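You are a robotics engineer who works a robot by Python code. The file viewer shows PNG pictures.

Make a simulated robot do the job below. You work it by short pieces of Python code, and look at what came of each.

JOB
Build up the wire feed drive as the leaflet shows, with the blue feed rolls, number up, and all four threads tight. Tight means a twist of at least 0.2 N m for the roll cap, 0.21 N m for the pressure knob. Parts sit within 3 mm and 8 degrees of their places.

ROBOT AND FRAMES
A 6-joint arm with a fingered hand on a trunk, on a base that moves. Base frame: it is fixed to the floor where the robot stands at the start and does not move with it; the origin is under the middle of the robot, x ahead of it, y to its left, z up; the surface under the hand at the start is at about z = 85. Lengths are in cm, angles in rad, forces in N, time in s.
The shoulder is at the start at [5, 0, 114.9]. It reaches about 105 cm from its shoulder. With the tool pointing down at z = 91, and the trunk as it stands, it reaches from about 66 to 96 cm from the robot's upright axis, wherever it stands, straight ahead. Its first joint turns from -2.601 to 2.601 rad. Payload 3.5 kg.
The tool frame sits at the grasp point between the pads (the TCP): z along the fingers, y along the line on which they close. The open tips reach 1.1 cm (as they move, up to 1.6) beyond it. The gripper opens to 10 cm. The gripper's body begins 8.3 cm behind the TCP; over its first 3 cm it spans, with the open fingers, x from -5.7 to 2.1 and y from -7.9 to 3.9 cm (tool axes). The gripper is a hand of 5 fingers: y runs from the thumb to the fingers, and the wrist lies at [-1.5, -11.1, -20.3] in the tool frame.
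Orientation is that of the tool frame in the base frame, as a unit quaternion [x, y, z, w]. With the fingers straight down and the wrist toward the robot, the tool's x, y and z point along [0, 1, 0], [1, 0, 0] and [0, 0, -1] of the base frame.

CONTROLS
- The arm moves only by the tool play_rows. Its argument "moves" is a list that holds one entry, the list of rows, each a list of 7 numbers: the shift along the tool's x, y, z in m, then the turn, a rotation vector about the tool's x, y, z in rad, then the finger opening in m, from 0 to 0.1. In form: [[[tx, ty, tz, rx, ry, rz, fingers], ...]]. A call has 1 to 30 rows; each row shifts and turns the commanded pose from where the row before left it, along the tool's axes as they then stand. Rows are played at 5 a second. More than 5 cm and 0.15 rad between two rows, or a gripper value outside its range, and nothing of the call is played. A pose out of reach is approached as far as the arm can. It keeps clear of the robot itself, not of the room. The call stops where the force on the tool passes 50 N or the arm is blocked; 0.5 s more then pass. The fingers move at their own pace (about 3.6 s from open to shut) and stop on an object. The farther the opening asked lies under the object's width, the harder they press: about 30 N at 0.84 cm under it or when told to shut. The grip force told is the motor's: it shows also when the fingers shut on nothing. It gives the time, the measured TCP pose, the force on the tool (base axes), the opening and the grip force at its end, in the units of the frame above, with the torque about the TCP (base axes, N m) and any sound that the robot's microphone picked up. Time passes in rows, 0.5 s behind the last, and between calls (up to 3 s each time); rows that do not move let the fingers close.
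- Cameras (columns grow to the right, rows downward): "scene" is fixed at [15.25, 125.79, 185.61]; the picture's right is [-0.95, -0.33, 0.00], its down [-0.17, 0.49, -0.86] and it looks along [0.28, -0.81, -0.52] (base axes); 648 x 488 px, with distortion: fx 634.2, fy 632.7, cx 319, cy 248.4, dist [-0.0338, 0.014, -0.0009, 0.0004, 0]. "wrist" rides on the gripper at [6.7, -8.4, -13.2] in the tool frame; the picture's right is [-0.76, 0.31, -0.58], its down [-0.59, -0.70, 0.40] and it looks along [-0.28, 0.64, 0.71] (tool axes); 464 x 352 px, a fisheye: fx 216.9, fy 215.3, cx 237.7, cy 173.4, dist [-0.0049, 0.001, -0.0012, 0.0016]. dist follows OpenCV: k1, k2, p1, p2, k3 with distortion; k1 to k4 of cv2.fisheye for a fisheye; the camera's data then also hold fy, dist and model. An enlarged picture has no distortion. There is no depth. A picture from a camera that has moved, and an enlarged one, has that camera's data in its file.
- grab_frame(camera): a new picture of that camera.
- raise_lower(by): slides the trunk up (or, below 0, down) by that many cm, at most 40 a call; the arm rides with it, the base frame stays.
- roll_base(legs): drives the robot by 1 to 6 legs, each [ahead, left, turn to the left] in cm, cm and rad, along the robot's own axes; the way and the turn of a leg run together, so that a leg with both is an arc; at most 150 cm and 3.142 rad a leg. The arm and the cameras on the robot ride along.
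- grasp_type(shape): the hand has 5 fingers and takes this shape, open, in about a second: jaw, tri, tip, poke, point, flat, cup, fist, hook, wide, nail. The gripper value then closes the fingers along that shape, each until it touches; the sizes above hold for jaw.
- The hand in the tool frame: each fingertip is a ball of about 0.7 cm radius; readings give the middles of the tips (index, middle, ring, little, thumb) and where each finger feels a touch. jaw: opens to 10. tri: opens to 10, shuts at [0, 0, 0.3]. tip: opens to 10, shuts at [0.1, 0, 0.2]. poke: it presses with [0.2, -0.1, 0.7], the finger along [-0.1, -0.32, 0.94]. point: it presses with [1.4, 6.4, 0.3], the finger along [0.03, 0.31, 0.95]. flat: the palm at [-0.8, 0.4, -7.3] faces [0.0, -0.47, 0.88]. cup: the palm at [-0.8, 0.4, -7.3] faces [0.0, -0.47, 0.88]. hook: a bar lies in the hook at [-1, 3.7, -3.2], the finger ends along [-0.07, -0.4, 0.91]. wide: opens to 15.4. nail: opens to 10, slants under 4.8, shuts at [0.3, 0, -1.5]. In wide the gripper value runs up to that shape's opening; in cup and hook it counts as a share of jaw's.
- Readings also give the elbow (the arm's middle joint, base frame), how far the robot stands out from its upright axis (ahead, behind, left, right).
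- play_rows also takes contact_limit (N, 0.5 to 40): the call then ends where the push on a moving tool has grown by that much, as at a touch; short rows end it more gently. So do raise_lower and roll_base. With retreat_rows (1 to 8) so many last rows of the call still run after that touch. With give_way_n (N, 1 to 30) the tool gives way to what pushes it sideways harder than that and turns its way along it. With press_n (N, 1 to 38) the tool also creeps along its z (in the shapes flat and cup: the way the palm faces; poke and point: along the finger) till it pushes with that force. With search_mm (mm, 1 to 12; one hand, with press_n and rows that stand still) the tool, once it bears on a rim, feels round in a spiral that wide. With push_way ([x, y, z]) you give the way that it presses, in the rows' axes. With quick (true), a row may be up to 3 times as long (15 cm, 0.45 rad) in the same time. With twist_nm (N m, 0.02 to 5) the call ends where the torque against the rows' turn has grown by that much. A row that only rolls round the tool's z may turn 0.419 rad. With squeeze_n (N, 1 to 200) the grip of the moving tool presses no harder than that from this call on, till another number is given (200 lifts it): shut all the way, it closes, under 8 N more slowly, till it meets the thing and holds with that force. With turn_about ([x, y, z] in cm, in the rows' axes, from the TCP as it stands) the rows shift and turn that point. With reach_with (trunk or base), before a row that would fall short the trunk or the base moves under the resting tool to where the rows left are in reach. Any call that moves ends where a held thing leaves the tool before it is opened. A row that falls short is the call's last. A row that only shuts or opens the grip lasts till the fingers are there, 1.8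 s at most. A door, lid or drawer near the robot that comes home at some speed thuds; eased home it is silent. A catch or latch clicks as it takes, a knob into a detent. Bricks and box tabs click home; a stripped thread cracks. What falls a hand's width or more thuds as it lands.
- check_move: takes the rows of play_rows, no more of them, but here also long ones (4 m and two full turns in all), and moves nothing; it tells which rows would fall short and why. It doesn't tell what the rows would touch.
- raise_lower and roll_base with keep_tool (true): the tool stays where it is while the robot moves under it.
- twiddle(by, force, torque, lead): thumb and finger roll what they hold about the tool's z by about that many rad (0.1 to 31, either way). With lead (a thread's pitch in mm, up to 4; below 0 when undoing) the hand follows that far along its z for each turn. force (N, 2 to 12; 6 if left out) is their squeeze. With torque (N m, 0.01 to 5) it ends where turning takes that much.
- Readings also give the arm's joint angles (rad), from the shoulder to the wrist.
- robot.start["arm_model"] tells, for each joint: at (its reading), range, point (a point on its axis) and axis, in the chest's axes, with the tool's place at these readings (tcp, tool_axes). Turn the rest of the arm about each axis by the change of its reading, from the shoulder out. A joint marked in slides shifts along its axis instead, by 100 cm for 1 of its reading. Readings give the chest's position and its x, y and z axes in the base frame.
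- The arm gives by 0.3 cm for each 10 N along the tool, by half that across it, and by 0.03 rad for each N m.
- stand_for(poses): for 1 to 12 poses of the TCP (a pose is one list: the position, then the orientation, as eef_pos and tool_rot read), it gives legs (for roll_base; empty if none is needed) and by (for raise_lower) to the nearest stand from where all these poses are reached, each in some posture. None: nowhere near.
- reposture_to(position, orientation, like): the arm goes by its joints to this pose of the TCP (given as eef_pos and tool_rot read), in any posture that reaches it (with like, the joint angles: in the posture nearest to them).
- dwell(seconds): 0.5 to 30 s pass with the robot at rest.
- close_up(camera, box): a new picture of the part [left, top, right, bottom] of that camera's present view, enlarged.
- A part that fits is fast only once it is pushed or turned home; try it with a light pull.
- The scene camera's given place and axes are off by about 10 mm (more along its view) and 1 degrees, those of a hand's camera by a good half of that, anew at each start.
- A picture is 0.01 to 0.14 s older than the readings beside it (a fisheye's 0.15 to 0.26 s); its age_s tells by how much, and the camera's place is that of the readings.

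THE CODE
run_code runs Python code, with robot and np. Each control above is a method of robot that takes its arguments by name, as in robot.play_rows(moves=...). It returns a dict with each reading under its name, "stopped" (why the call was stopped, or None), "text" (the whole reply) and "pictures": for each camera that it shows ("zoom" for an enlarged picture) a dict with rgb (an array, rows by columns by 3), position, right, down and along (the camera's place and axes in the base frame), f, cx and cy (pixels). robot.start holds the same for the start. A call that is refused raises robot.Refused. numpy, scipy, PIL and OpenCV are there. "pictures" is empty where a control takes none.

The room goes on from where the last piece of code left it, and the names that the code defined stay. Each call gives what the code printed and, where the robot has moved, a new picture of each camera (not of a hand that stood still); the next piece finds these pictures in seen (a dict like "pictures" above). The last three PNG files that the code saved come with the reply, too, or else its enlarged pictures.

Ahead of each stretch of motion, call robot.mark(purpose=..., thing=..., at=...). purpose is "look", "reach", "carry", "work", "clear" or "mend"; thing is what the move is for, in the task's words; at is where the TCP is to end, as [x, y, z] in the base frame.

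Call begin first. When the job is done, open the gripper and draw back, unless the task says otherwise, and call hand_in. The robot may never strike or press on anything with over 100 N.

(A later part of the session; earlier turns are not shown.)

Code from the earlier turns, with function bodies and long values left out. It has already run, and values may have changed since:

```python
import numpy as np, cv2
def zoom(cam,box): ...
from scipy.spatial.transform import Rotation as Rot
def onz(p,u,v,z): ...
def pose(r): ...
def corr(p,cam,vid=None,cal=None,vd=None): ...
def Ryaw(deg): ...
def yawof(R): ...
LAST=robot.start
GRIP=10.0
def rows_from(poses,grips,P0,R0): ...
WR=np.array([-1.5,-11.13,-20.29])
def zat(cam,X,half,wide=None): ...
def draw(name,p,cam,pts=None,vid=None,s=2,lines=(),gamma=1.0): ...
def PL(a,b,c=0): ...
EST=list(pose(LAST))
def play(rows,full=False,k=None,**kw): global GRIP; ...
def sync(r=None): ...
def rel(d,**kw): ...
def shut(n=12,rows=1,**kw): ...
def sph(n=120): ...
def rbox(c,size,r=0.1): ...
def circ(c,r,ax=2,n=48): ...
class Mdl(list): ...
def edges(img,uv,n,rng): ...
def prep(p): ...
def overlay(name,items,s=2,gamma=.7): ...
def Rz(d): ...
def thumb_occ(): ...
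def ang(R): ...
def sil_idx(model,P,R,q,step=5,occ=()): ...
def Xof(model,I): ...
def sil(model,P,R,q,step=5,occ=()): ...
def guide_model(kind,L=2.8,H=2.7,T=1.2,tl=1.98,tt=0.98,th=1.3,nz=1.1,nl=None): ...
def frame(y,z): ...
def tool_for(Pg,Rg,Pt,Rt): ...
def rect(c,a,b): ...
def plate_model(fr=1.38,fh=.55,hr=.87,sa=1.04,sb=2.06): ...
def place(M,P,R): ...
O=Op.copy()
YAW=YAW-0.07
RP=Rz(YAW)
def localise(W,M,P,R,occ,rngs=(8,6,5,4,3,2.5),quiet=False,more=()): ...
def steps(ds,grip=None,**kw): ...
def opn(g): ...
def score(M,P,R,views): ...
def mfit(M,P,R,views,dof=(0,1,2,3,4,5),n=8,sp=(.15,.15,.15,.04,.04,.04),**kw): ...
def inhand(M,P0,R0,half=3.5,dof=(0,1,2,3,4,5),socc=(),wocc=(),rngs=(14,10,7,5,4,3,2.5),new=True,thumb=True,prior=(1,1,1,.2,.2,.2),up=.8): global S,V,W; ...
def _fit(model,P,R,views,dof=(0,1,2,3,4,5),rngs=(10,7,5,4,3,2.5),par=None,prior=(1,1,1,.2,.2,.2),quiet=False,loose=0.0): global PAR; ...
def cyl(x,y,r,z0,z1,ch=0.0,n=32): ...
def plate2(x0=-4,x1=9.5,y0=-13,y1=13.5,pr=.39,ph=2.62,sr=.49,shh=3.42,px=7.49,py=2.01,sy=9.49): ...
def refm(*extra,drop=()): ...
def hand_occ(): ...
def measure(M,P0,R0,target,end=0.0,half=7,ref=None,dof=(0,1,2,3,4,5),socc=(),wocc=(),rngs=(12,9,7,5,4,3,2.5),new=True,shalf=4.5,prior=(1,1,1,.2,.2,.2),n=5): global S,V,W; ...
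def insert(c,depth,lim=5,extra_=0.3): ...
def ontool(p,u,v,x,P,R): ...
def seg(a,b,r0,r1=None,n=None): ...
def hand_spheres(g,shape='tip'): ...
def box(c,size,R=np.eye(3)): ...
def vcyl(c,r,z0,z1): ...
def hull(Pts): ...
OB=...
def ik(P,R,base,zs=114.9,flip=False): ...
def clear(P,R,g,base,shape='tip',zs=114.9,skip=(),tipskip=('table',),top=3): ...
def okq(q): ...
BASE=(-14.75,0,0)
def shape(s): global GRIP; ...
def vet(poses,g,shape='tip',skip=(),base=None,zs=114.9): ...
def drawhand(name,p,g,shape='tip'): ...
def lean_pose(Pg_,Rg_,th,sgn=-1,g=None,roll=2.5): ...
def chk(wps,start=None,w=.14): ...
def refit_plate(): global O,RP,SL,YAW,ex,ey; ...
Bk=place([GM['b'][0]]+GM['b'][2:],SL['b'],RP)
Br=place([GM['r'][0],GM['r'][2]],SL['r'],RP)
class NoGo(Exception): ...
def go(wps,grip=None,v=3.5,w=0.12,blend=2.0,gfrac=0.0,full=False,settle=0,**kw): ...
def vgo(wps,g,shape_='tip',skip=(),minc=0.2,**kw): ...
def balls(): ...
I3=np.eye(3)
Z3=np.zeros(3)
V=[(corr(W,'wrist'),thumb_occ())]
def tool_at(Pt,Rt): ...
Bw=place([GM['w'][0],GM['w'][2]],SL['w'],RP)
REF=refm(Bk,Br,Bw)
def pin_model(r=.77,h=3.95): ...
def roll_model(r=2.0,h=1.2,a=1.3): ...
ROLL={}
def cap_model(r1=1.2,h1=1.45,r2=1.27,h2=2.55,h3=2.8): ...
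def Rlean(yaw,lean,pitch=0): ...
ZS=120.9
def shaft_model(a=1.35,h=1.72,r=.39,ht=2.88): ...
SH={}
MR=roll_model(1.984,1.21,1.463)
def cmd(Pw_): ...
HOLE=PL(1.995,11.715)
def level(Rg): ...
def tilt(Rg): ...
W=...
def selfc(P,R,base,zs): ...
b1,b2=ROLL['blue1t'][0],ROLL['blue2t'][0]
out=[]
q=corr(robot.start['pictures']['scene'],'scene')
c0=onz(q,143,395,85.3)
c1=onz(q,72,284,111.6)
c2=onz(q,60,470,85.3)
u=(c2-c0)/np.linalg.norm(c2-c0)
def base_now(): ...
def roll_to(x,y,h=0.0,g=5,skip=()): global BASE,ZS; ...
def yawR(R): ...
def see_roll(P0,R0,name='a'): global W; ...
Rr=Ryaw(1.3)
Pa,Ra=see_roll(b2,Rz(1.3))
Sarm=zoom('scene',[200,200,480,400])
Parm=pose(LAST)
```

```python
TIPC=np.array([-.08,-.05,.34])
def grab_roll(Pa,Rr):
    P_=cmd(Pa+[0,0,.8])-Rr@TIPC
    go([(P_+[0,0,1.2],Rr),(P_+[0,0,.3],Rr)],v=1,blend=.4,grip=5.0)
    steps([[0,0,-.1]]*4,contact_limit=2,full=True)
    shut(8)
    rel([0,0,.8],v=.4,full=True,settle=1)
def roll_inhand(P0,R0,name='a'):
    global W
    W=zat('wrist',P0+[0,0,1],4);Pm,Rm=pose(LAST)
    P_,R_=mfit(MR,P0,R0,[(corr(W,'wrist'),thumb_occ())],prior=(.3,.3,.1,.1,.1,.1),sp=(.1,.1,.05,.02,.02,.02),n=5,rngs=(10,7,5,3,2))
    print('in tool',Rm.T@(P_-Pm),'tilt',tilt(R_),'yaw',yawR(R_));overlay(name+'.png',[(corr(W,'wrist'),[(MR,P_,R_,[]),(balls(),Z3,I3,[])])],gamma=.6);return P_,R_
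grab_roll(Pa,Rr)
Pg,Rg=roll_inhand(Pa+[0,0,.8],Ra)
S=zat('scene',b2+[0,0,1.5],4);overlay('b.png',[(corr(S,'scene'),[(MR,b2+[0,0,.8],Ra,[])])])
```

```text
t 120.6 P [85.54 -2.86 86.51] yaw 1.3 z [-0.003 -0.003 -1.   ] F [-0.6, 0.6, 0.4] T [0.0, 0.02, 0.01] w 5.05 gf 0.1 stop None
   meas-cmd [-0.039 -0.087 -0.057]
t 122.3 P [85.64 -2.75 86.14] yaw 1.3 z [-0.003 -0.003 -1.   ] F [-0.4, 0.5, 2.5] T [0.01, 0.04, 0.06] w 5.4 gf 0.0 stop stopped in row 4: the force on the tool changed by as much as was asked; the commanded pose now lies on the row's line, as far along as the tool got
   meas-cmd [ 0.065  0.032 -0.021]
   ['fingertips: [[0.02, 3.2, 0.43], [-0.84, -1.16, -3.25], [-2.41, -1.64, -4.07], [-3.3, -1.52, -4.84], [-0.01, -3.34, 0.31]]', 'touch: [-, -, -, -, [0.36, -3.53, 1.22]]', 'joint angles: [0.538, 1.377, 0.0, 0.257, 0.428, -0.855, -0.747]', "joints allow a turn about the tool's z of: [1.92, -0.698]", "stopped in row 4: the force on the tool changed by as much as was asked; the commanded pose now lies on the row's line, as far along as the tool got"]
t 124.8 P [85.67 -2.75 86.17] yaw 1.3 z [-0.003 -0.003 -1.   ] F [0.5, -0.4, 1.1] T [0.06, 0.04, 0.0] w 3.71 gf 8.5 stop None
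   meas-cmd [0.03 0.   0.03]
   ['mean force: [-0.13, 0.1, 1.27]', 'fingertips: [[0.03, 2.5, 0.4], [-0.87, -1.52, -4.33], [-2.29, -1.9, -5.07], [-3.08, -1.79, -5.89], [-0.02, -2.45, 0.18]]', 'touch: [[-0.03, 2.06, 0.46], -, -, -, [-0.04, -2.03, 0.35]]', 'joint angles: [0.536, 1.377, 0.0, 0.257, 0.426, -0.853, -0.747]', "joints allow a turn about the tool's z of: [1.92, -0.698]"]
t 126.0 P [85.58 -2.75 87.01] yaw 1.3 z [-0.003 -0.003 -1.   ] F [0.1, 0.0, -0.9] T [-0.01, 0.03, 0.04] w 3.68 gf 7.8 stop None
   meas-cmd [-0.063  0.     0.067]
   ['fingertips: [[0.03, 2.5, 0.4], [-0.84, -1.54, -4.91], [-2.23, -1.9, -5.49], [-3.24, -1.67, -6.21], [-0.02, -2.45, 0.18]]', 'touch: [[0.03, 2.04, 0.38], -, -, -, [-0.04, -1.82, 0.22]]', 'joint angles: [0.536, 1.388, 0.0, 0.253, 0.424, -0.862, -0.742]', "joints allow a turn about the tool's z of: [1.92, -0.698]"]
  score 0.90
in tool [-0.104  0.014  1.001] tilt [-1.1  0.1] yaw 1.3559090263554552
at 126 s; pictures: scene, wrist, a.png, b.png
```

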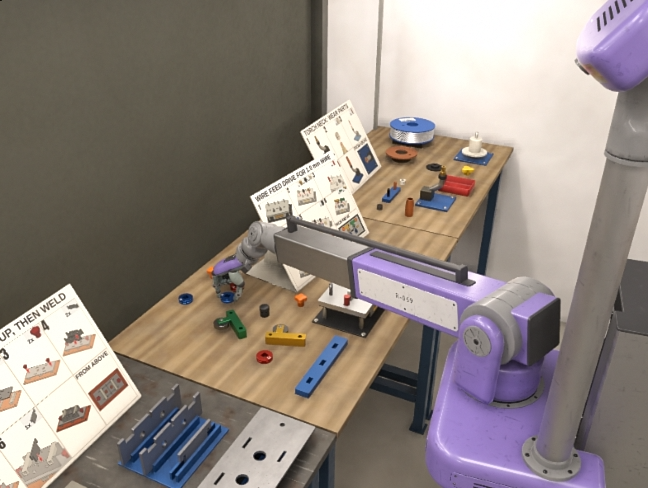

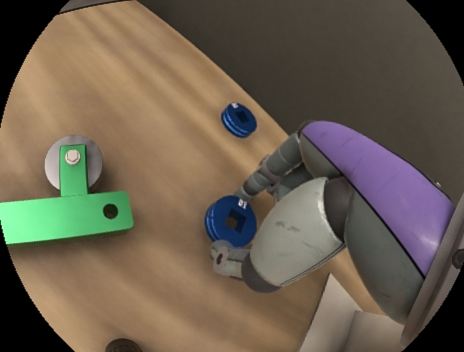

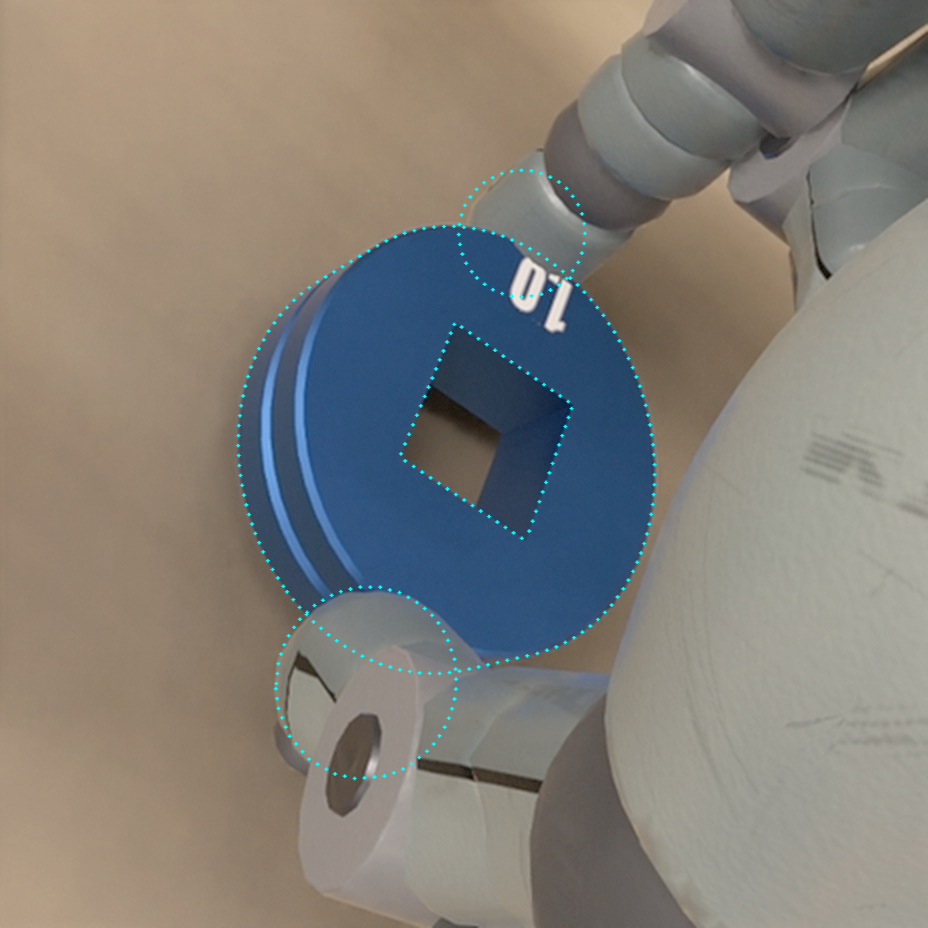

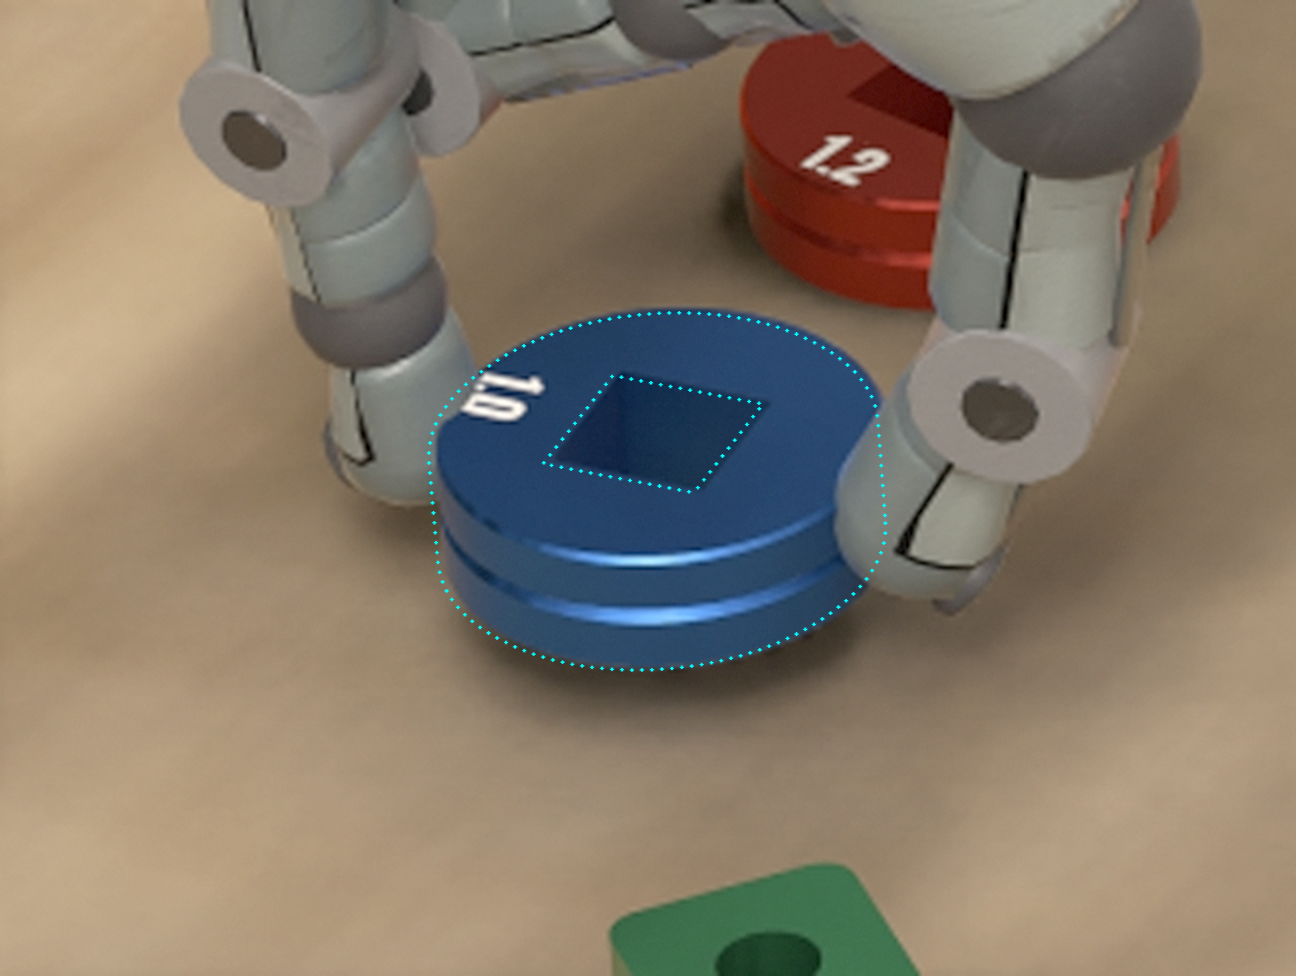

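```python
OB.pop('blue2t')
SH={'sh1':PL(0.005,4.005),'sh2':PL(0.005,-4.02)}
def carry_roll(n,Pg,Rg,first):
    k=round((yawR(Rg)-YAW-first)/90);Rt_=Rz(YAW+90*k)
    Pt,Rt=tool_for(cmd(Pg),Rg,SH[n]+[0,0,3.3],Rt_);print('tool yaw',yawof(Rt))
    robot.mark(purpose='carry',thing='blue feed roll',at=list(Pt-[0,0,2.7]))
    vgo([(EST[0]+[-3,0,6],None),(Pt+[10,3,2.6],Rt),(Pt+[1,0,1.6],Rt),(Pt,Rt)],4,v=3,blend=1.5,settle=2,full=True)
    return measure(MR,SH[n]+[0,0,3.3],Rt_,SH[n],0,ref=REF,prior=(1,1,.2,.1,.1,.1))+(Rt_,)
Pg,Rg,Rgoal=carry_roll('sh1',Pg,Rg,0)
```

```text
tool yaw -7.140605899558737
q min [ 0.54  1.4   0.02  0.41 -1.14 -1.05] max [ 1.05  1.53  0.25  0.54 -0.87 -0.73] step [0.06 0.03 0.02 0.02 0.04 0.06] ok True
clear [(1.7, 'gblack', 'itip', 15), (1.8, 'sh1', 'itip', 15), (2.2, 'sh1q', 'itip', 15), (2.2, 'st1', 'ttip', 10)] 16 rows
t 130.4 P [ 48.53 -11.04  95.68] yaw -7.1 z [-0.02   0.004 -1.   ] F [-0.4, -0.7, -0.9] T [-0.02, 0.04, 0.0] w 3.67 gf 8.0 stop None
   meas-cmd [-0.188 -0.024 -0.167]
   ['mean force: [-0.26, 0.09, -1.26]', 'fingertips: [[0.03, 2.5, 0.4], [-0.84, -1.54, -4.91], [-2.23, -1.9, -5.49], [-3.24, -1.67, -6.21], [-0.01, -2.46, 0.32]]', 'touch: [[-0.03, 2.07, 0.37], -, -, -, [0.06, -1.9, 0.2]]', 'joint angles: [1.044, 1.48, 0.0, 0.024, 0.538, -1.127, -1.058]', "joints allow a turn about the tool's z of: [0.175, -1.571]"]
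fit n 230 inl 0.97 med 0.24 bias 0.0 shift [0. 0. 0.] par []
  view shift [-0.096  0.05   0.147] [ 0.    -0.001  0.001]
  score 0.73
offset [-0.043 -0.183  2.912] angles [-0.3 -0.1 -0.1] end [-0.043 -0.183  2.912]
at 130 s; pictures: scene, wrist, a.png, b.png
```

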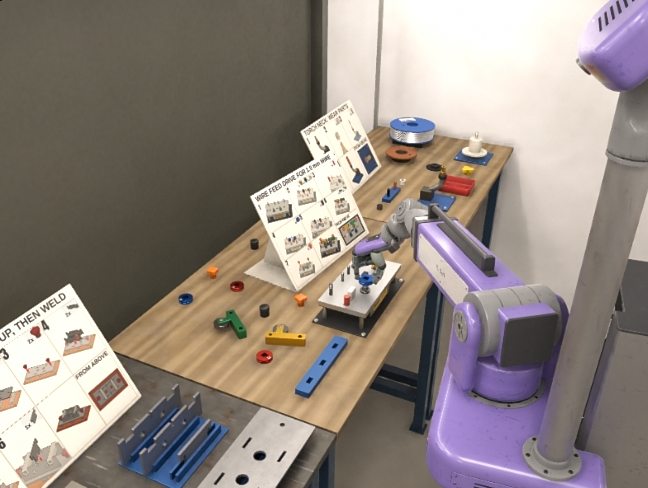

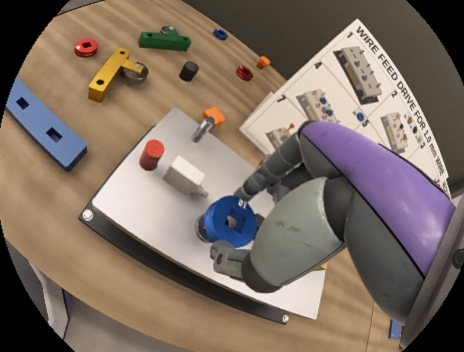

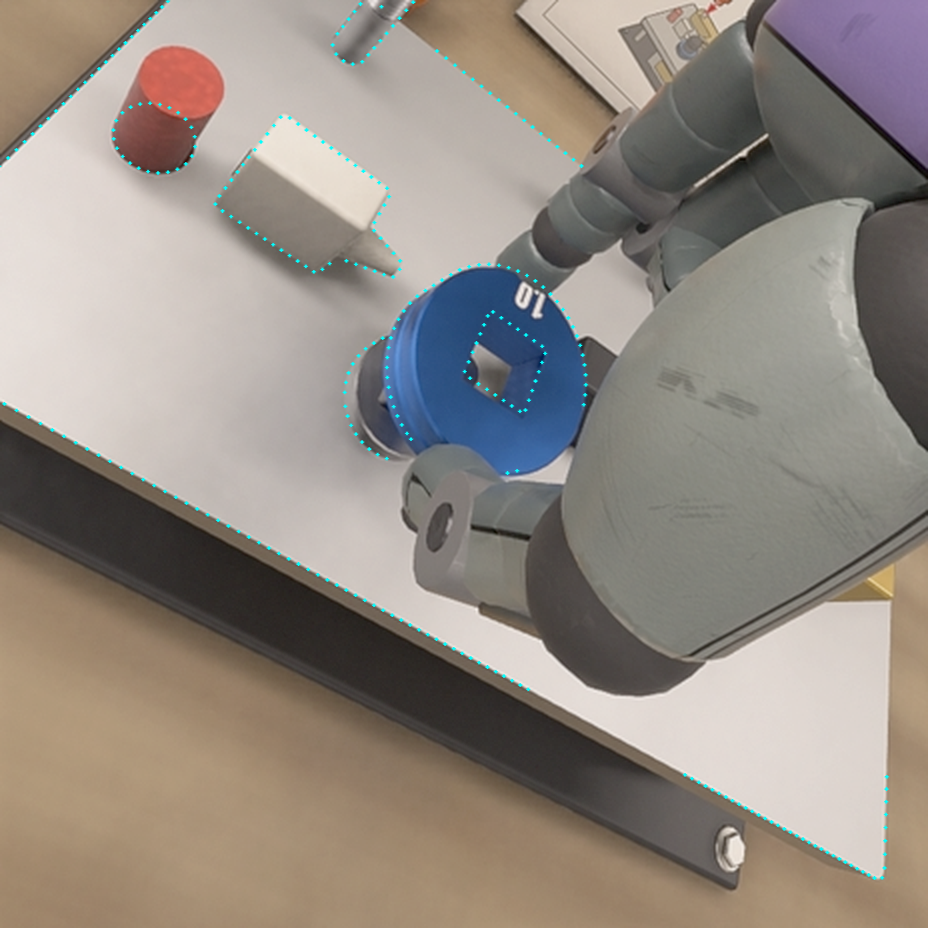

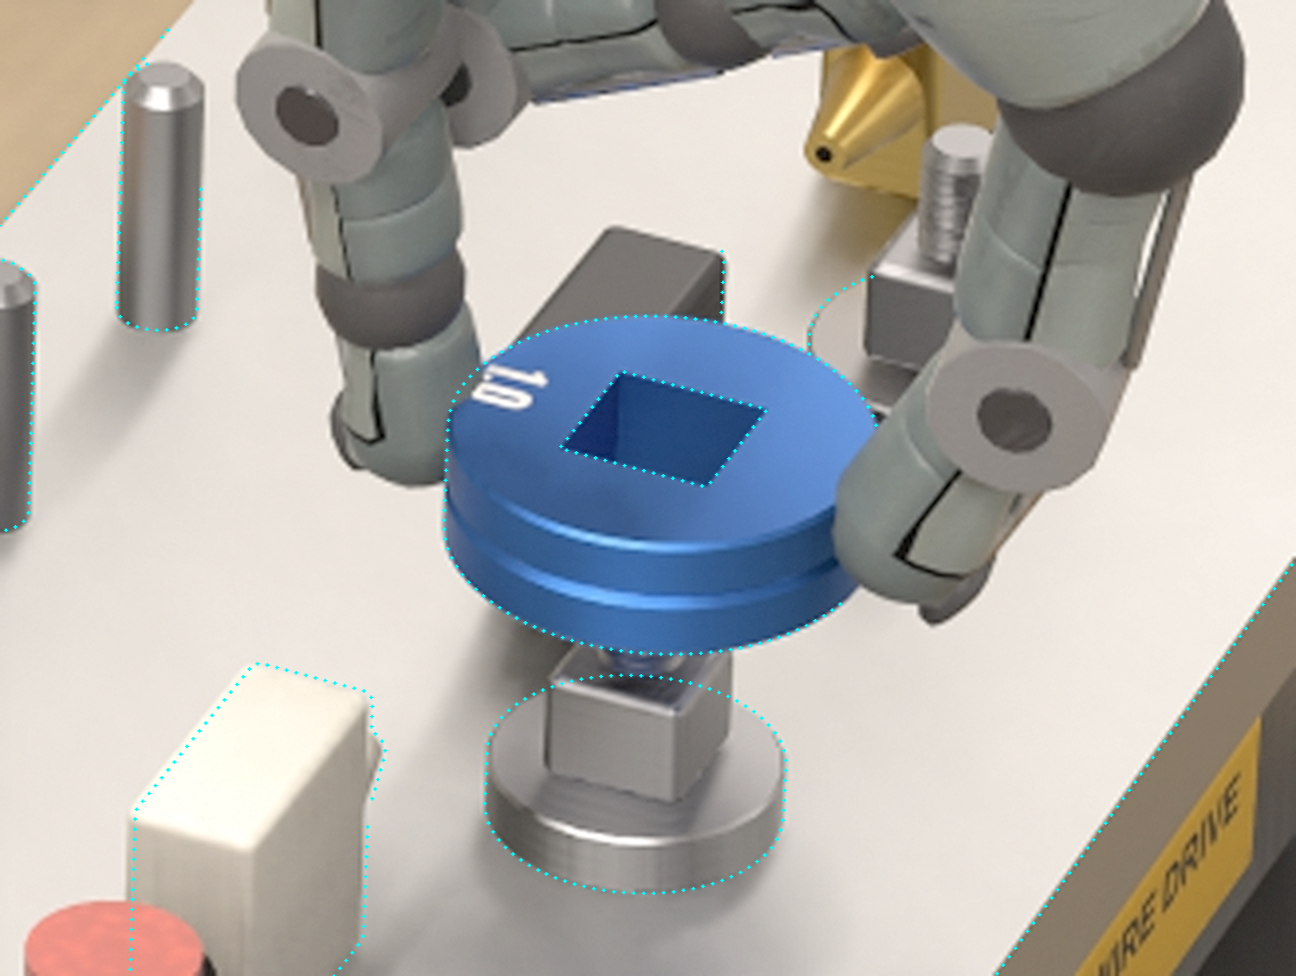

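```python
Bp=place([cyl(0,0,.8,0,2.6,n=48)],HOLE,I3);REF=refm(Bk,Br,Bw,Bp,drop=(0,1,2,3))
def measure(M,P0,R0,target,end=0.0,half=7.5,ref=None,dof=(0,1,2,3,4,5),socc=(),wocc=(),rngs=(12,9,7,5,4,3,2),new=True,shalf=4.5,prior=(1,1,1,.2,.2,.2),n=5,thalf=4,up=1.0,scene=True):
    global W,S,V,WT
    X=np.array(P0)+[0,0,.3]
    if new: W=zat('wrist',X+[-.5,0,0],half);S=zat('scene',X,shalf);WT=zat('wrist',np.array(P0)+[0,0,up],thalf)
    ref=ref or REF;oc=hand_occ()
    q=localise(W,ref,O,RP,thumb_occ()+place(M,P0,R0)+oc+list(wocc),rngs=(8,6,5,4,3,2.5,2))
    qt=dict(WT);qt.update({k:q[k] for k in('position','right','down','along')})
    V=[(qt,thumb_occ()+list(wocc)),(corr(S,'scene'),thumb_occ()[:2]+list(socc))]
    P1,R1=mfit(M,P0,R0,V[:1],rngs=rngs,dof=dof,prior=prior,n=n);print('hand camera alone',RP.T@(P1-target),ang(R1))
    Pg,Rg=mfit(M,P1,R1,V,rngs=rngs,dof=dof,prior=prior,n=n,sp=(.07,.07,.07,.02,.02,.02)) if scene else (P1,R1)
    print('offset',RP.T@(Pg-target),'angles',ang(Rg),'end',RP.T@(Pg-end*Rg[:,2]-target))
    for n,v in zip('ab',V): overlay(n+'.png',[(v[0],[(M,Pg,Rg,v[1]),(ref,O,RP,v[1]+place(M,Pg,Rg)+oc)])])
    return Pg,Rg
Pg,Rg=measure(MR,SH['sh1']+[0,0,3.25],Rgoal,SH['sh1'],0,prior=(1,1,.2,.1,.1,.1))
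```

```text
fit n 241 inl 0.87 med 0.25 bias 0.0 shift [0. 0. 0.] par []
  view shift [-0.098  0.043  0.163] [ 0.001 -0.001  0.001]
  score 0.85
hand camera alone [-0.24  -0.122  3.09 ] [-0.3 -0.   0.2]
  score 0.59
offset [-0.027 -0.231  2.88 ] angles [-0.4 -0.  -0.2] end [-0.027 -0.231  2.88 ]
at 130 s; pictures: a.png, b.png
```

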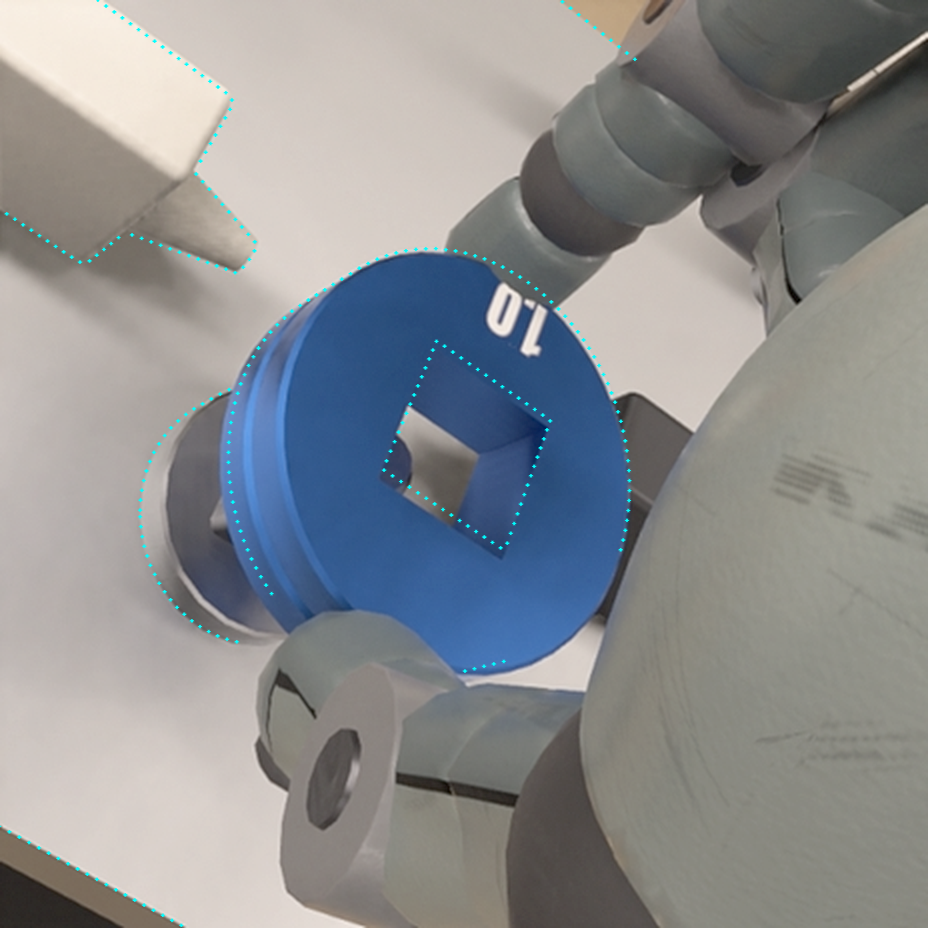

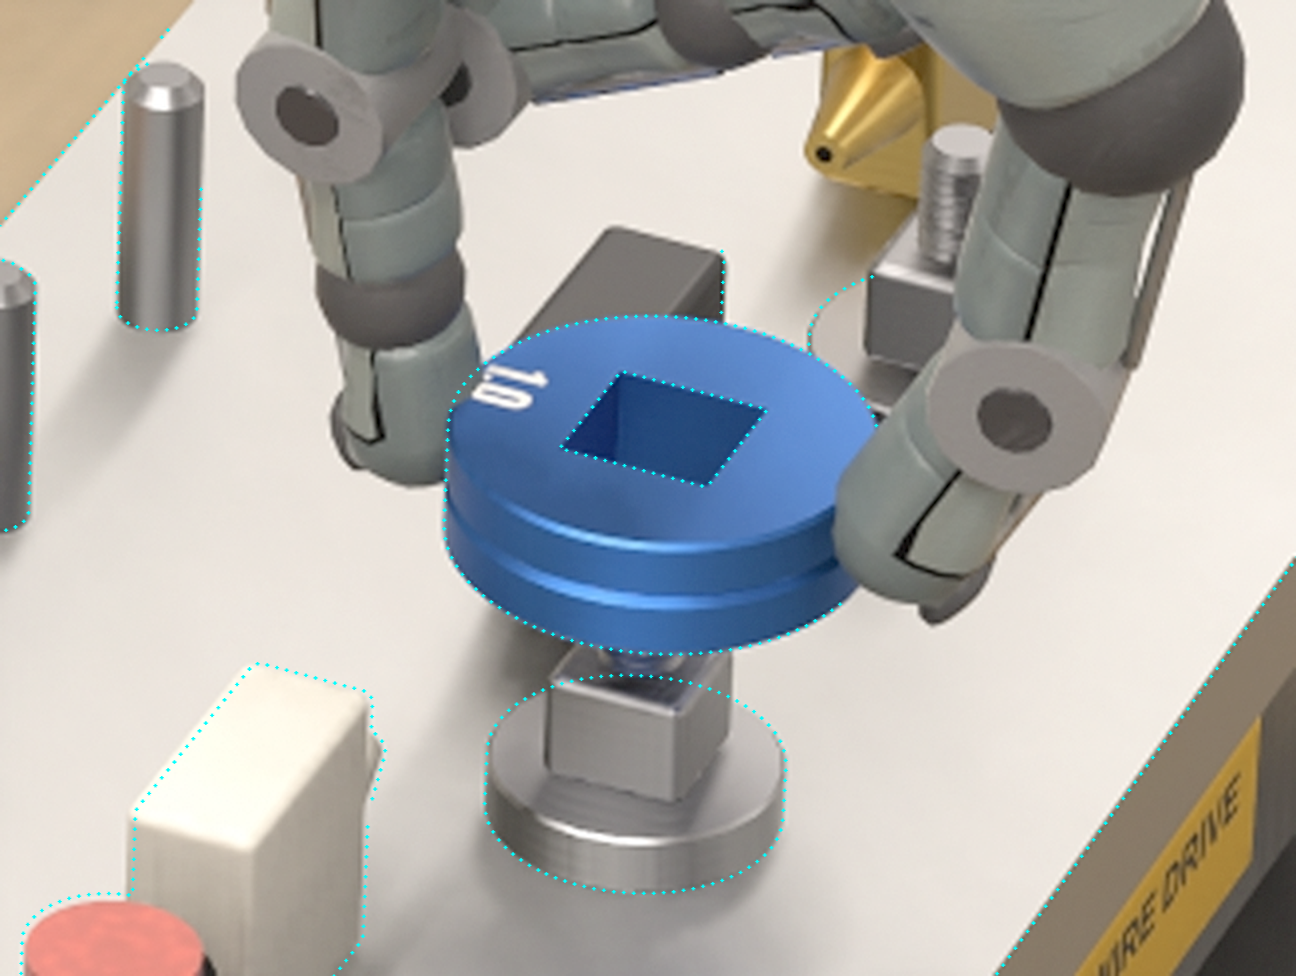

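```python
Bp=place([cyl(0,0,.8,0,2.55,n=48)],HOLE,I3);REF=refm(Bk,Br,Bw,Bp,drop=(0,1,2,3))
go([(EST[0]+RP@[.12,.12,-.2],None),(EST[0]+RP@[.13,.13,-1.05],None)],v=.5,blend=.1,k=0,settle=3)
Pg,Rg=measure(MR,SH['sh1']+[0,0,1.98],Rgoal,SH['sh1'],0,prior=(1,1,.2,.1,.1,.1))
```

```text
t 131.8 P [ 48.78 -10.9   94.61] yaw -7.1 z [-0.019  0.007 -1.   ] F [0.4, 0.0, -0.5] T [0.06, 0.0, 0.01] w 3.68 gf 8.0 stop None
   meas-cmd [-0.026  0.01  -0.137]
fit n 245 inl 0.86 med 0.23 bias 0.0 shift [0. 0. 0.] par []
  view shift [-0.059  0.059  0.114] [ 0.    -0.     0.001]
  score 0.87
hand camera alone [0.13  0.088 2.101] [-0.4  0.3  1. ]
  score 0.75
offset [0.162 0.053 2.024] angles [-0.6  0.2  1.1] end [0.162 0.053 2.024]
at 132 s; pictures: scene, wrist, a.png, b.png
```

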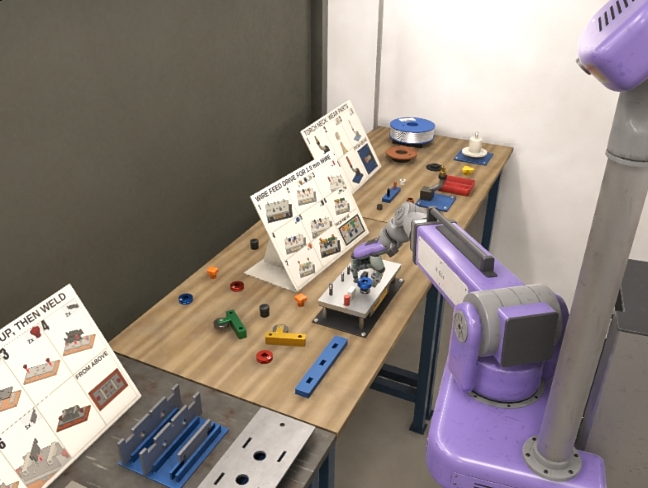

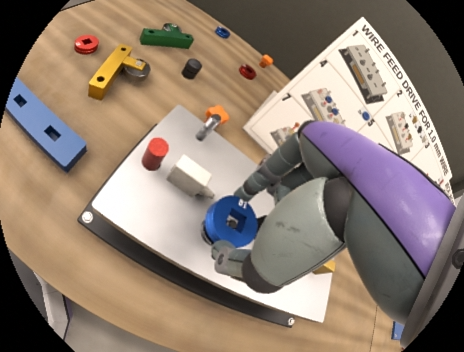

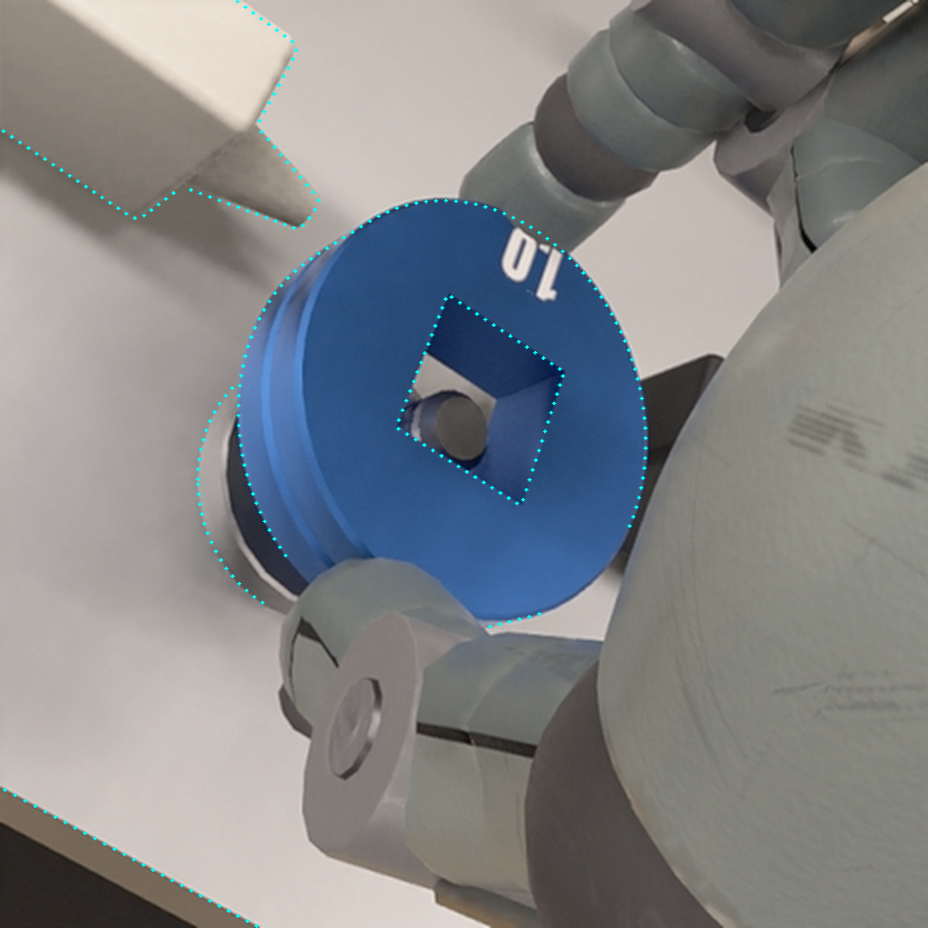

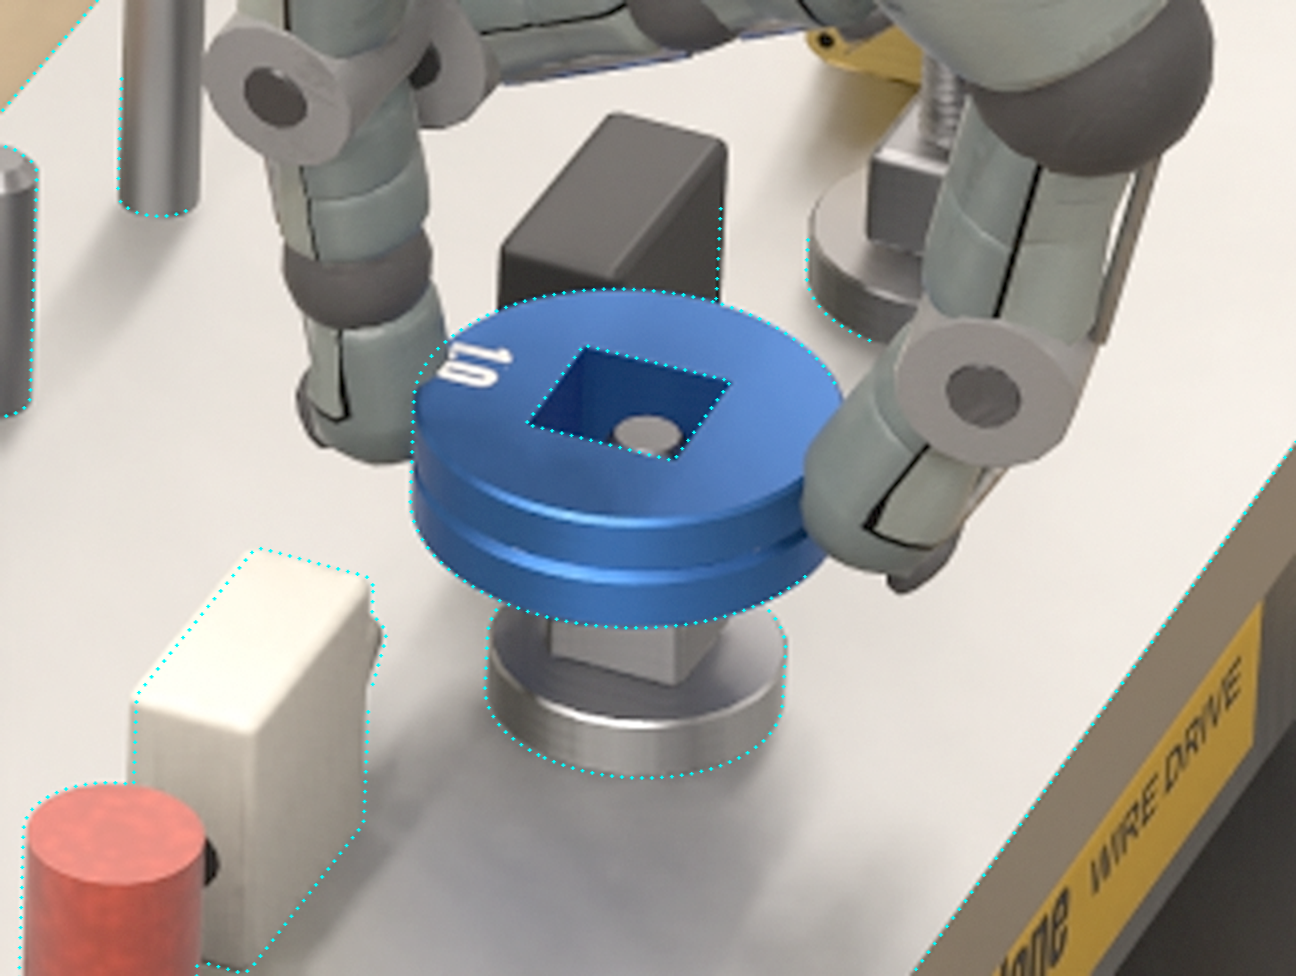

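```python
def seat(Pg,Rg,Pt,Rt,lim=3,over=.25,gain=.9,first=.05):
    """correct what is left in the first row, then go straight down"""
    P1,R1=tool_for(Pg,Rg,[Pt[0],Pt[1],Pg[2]],Rt);P1=EST[0]+(P1-EST[0])*gain;d=Pg[2]-Pt[2]+over
    n=max(1,int(np.ceil((d-.32)/.2)));zs=np.concatenate([[first,.17,.32],.32+(d-.32)*np.arange(1,n+1)/n])
    z0=LAST['eef_pos'][2];play(rows_from([(P1-[0,0,z],R1) for z in zs],[GRIP]*len(zs),*EST),full=True,contact_limit=lim)
    print('went',round(z0-LAST['eef_pos'][2],2),'of',round(d-over,2));return z0-LAST['eef_pos'][2]
d=seat(Pg,Rg,SH['sh1']+[0,0,.58],Rgoal)
Pg,Rg=measure(MR,SH['sh1']+[0,0,max(.58,Pg[2]-O[2]-d)],Rgoal,SH['sh1'],0,prior=(1,1,.2,.1,.1,.1))
```

```text
t 134.6 P [ 48.64 -10.98  93.3 ] yaw -8.1 z [-0.016  0.018 -1.   ] F [0.6, 0.6, -0.3] T [-0.02, 0.01, 0.02] w 3.62 gf 7.7 stop stopped in row 10: the force on the tool changed by as much as was asked; the commanded pose now lies on the row's line, as far along as the tool got
   meas-cmd [-0.013 -0.03   0.245]
   ['fingertips: [[0.03, 2.5, 0.4], [-0.84, -1.54, -4.91], [-2.23, -1.9, -5.49], [-3.24, -1.67, -6.21], [0.05, -2.39, 0.32]]', 'touch: [[0.02, 2.1, 0.41], -, -, -, [0.0, -1.87, 0.22]]', 'joint angles: [1.044, 1.433, 0.0, 0.026, 0.553, -1.084, -1.066]', "joints allow a turn about the tool's z of: [0.175, -1.745]", "stopped in row 10: the force on the tool changed by as much as was asked; the commanded pose now lies on the row's line, as far along as the tool got"]
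went 1.31 of 1.44
fit n 204 inl 0.84 med 0.22 bias 0.0 shift [0. 0. 0.] par []
  view shift [ 0.032 -0.109 -0.009] [ 0.001 -0.001 -0.002]
  score 0.79
hand camera alone [-0.035 -0.005  0.647] [-0.3 -0.1 -0.3]
  score 0.69
offset [ 0.025 -0.032  0.593] angles [-0.5 -0.2 -0.4] end [ 0.025 -0.032  0.593]
at 135 s; pictures: scene, wrist, a.png, b.png
```

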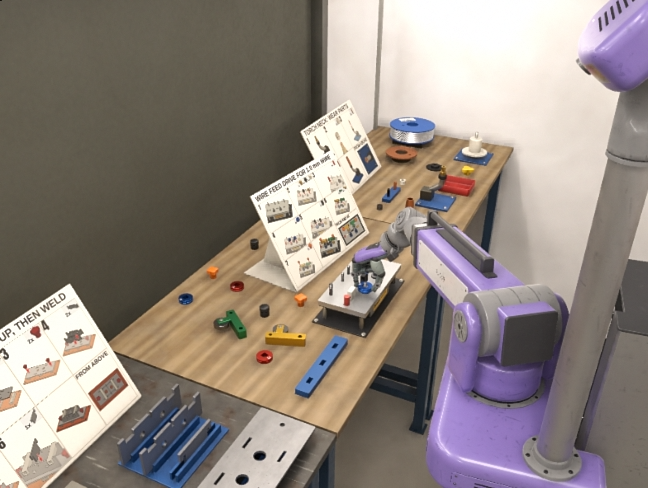

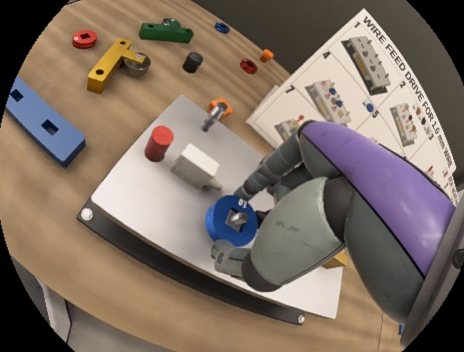

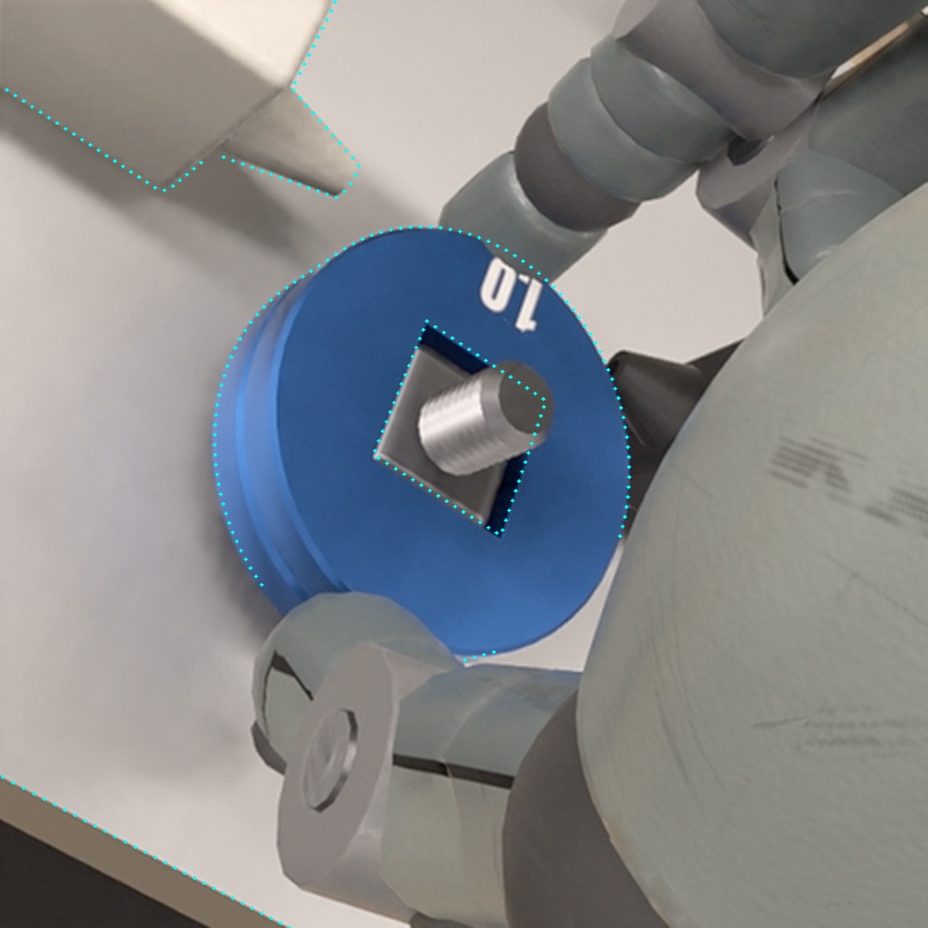

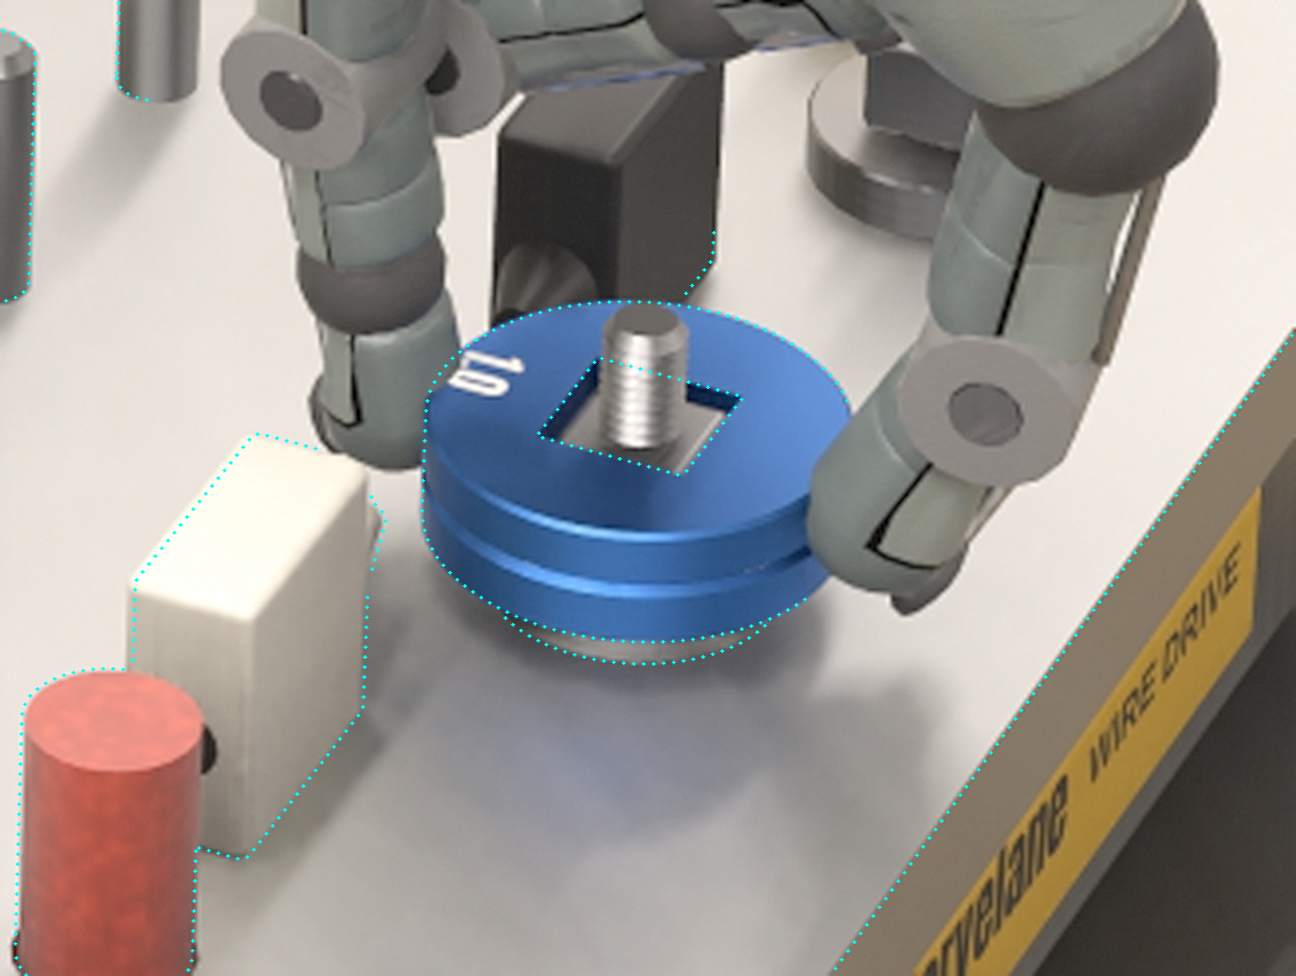

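```python
R1m=place(MR[:1],SH['sh1']+[0,0,.59],RP);REF=refm(Bk,Br,Bw,Bp,R1m,drop=(0,1,2,3));OB['roll1']=vcyl(SH['sh1'],2,O[2],O[2]+1.8)
robot.mark(purpose='clear',thing='blue feed roll',at=list(EST[0]+[0,0,4]))
opn(5.4)
robot.mark(purpose='reach',thing='second blue feed roll',at=list(b1+[0,0,1.15]))
Rr=Ryaw(-26.2)
vgo([(EST[0]+[0.3,0,4.2],None),(np.array([62,-6,98]),Ryaw(-12)),(b1+[-4,0,7],Rr),(b1+[0,0,3.2],Rr)],5.5,skip=('roll1',),v=4,blend=1.5,settle=3)
Pa,Ra=see_roll(b1,Rz(63.8-90));print(LAST['joint angles'])
```

```text
t 136.1 P [ 48.64 -10.99  93.3 ] yaw -8.1 z [-0.016  0.018 -1.   ] F [0.2, 0.8, -0.4] T [0.02, 0.0, -0.01] w 5.6 gf 0.1 stop None
   meas-cmd [ 0.   -0.01  0.  ]
q min [ 0.37  1.42  0.02 -0.08 -1.14 -1.05] max [ 1.05  1.52  0.32  0.55 -0.78  0.14] step [0.08 0.05 0.03 0.06 0.05 0.1 ] ok True
clear [(1.4, 'blue1t', 'ttip', 15), (1.5, 'gblack', 'itip', 0), (1.5, 'wall', 'index', 15), (1.8, 'st1', 'ttip', 4)] 16 rows
t 140.8 P [96.77  0.18 88.18] yaw -26.4 z [ 0.    -0.004 -1.   ] F [0.7, 0.3, 0.6] T [0.0, 0.02, 0.02] w 5.63 gf 0.0 stop None
   meas-cmd [-0.123 -0.276 -0.023]
  score 0.94
seen [-0.104 -0.057  0.148] -26.401679781745138
[0.37, 1.417, 0.0, 0.318, -0.089, -0.77, 0.143]
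at 141 s; pictures: scene, wrist, a.png
```

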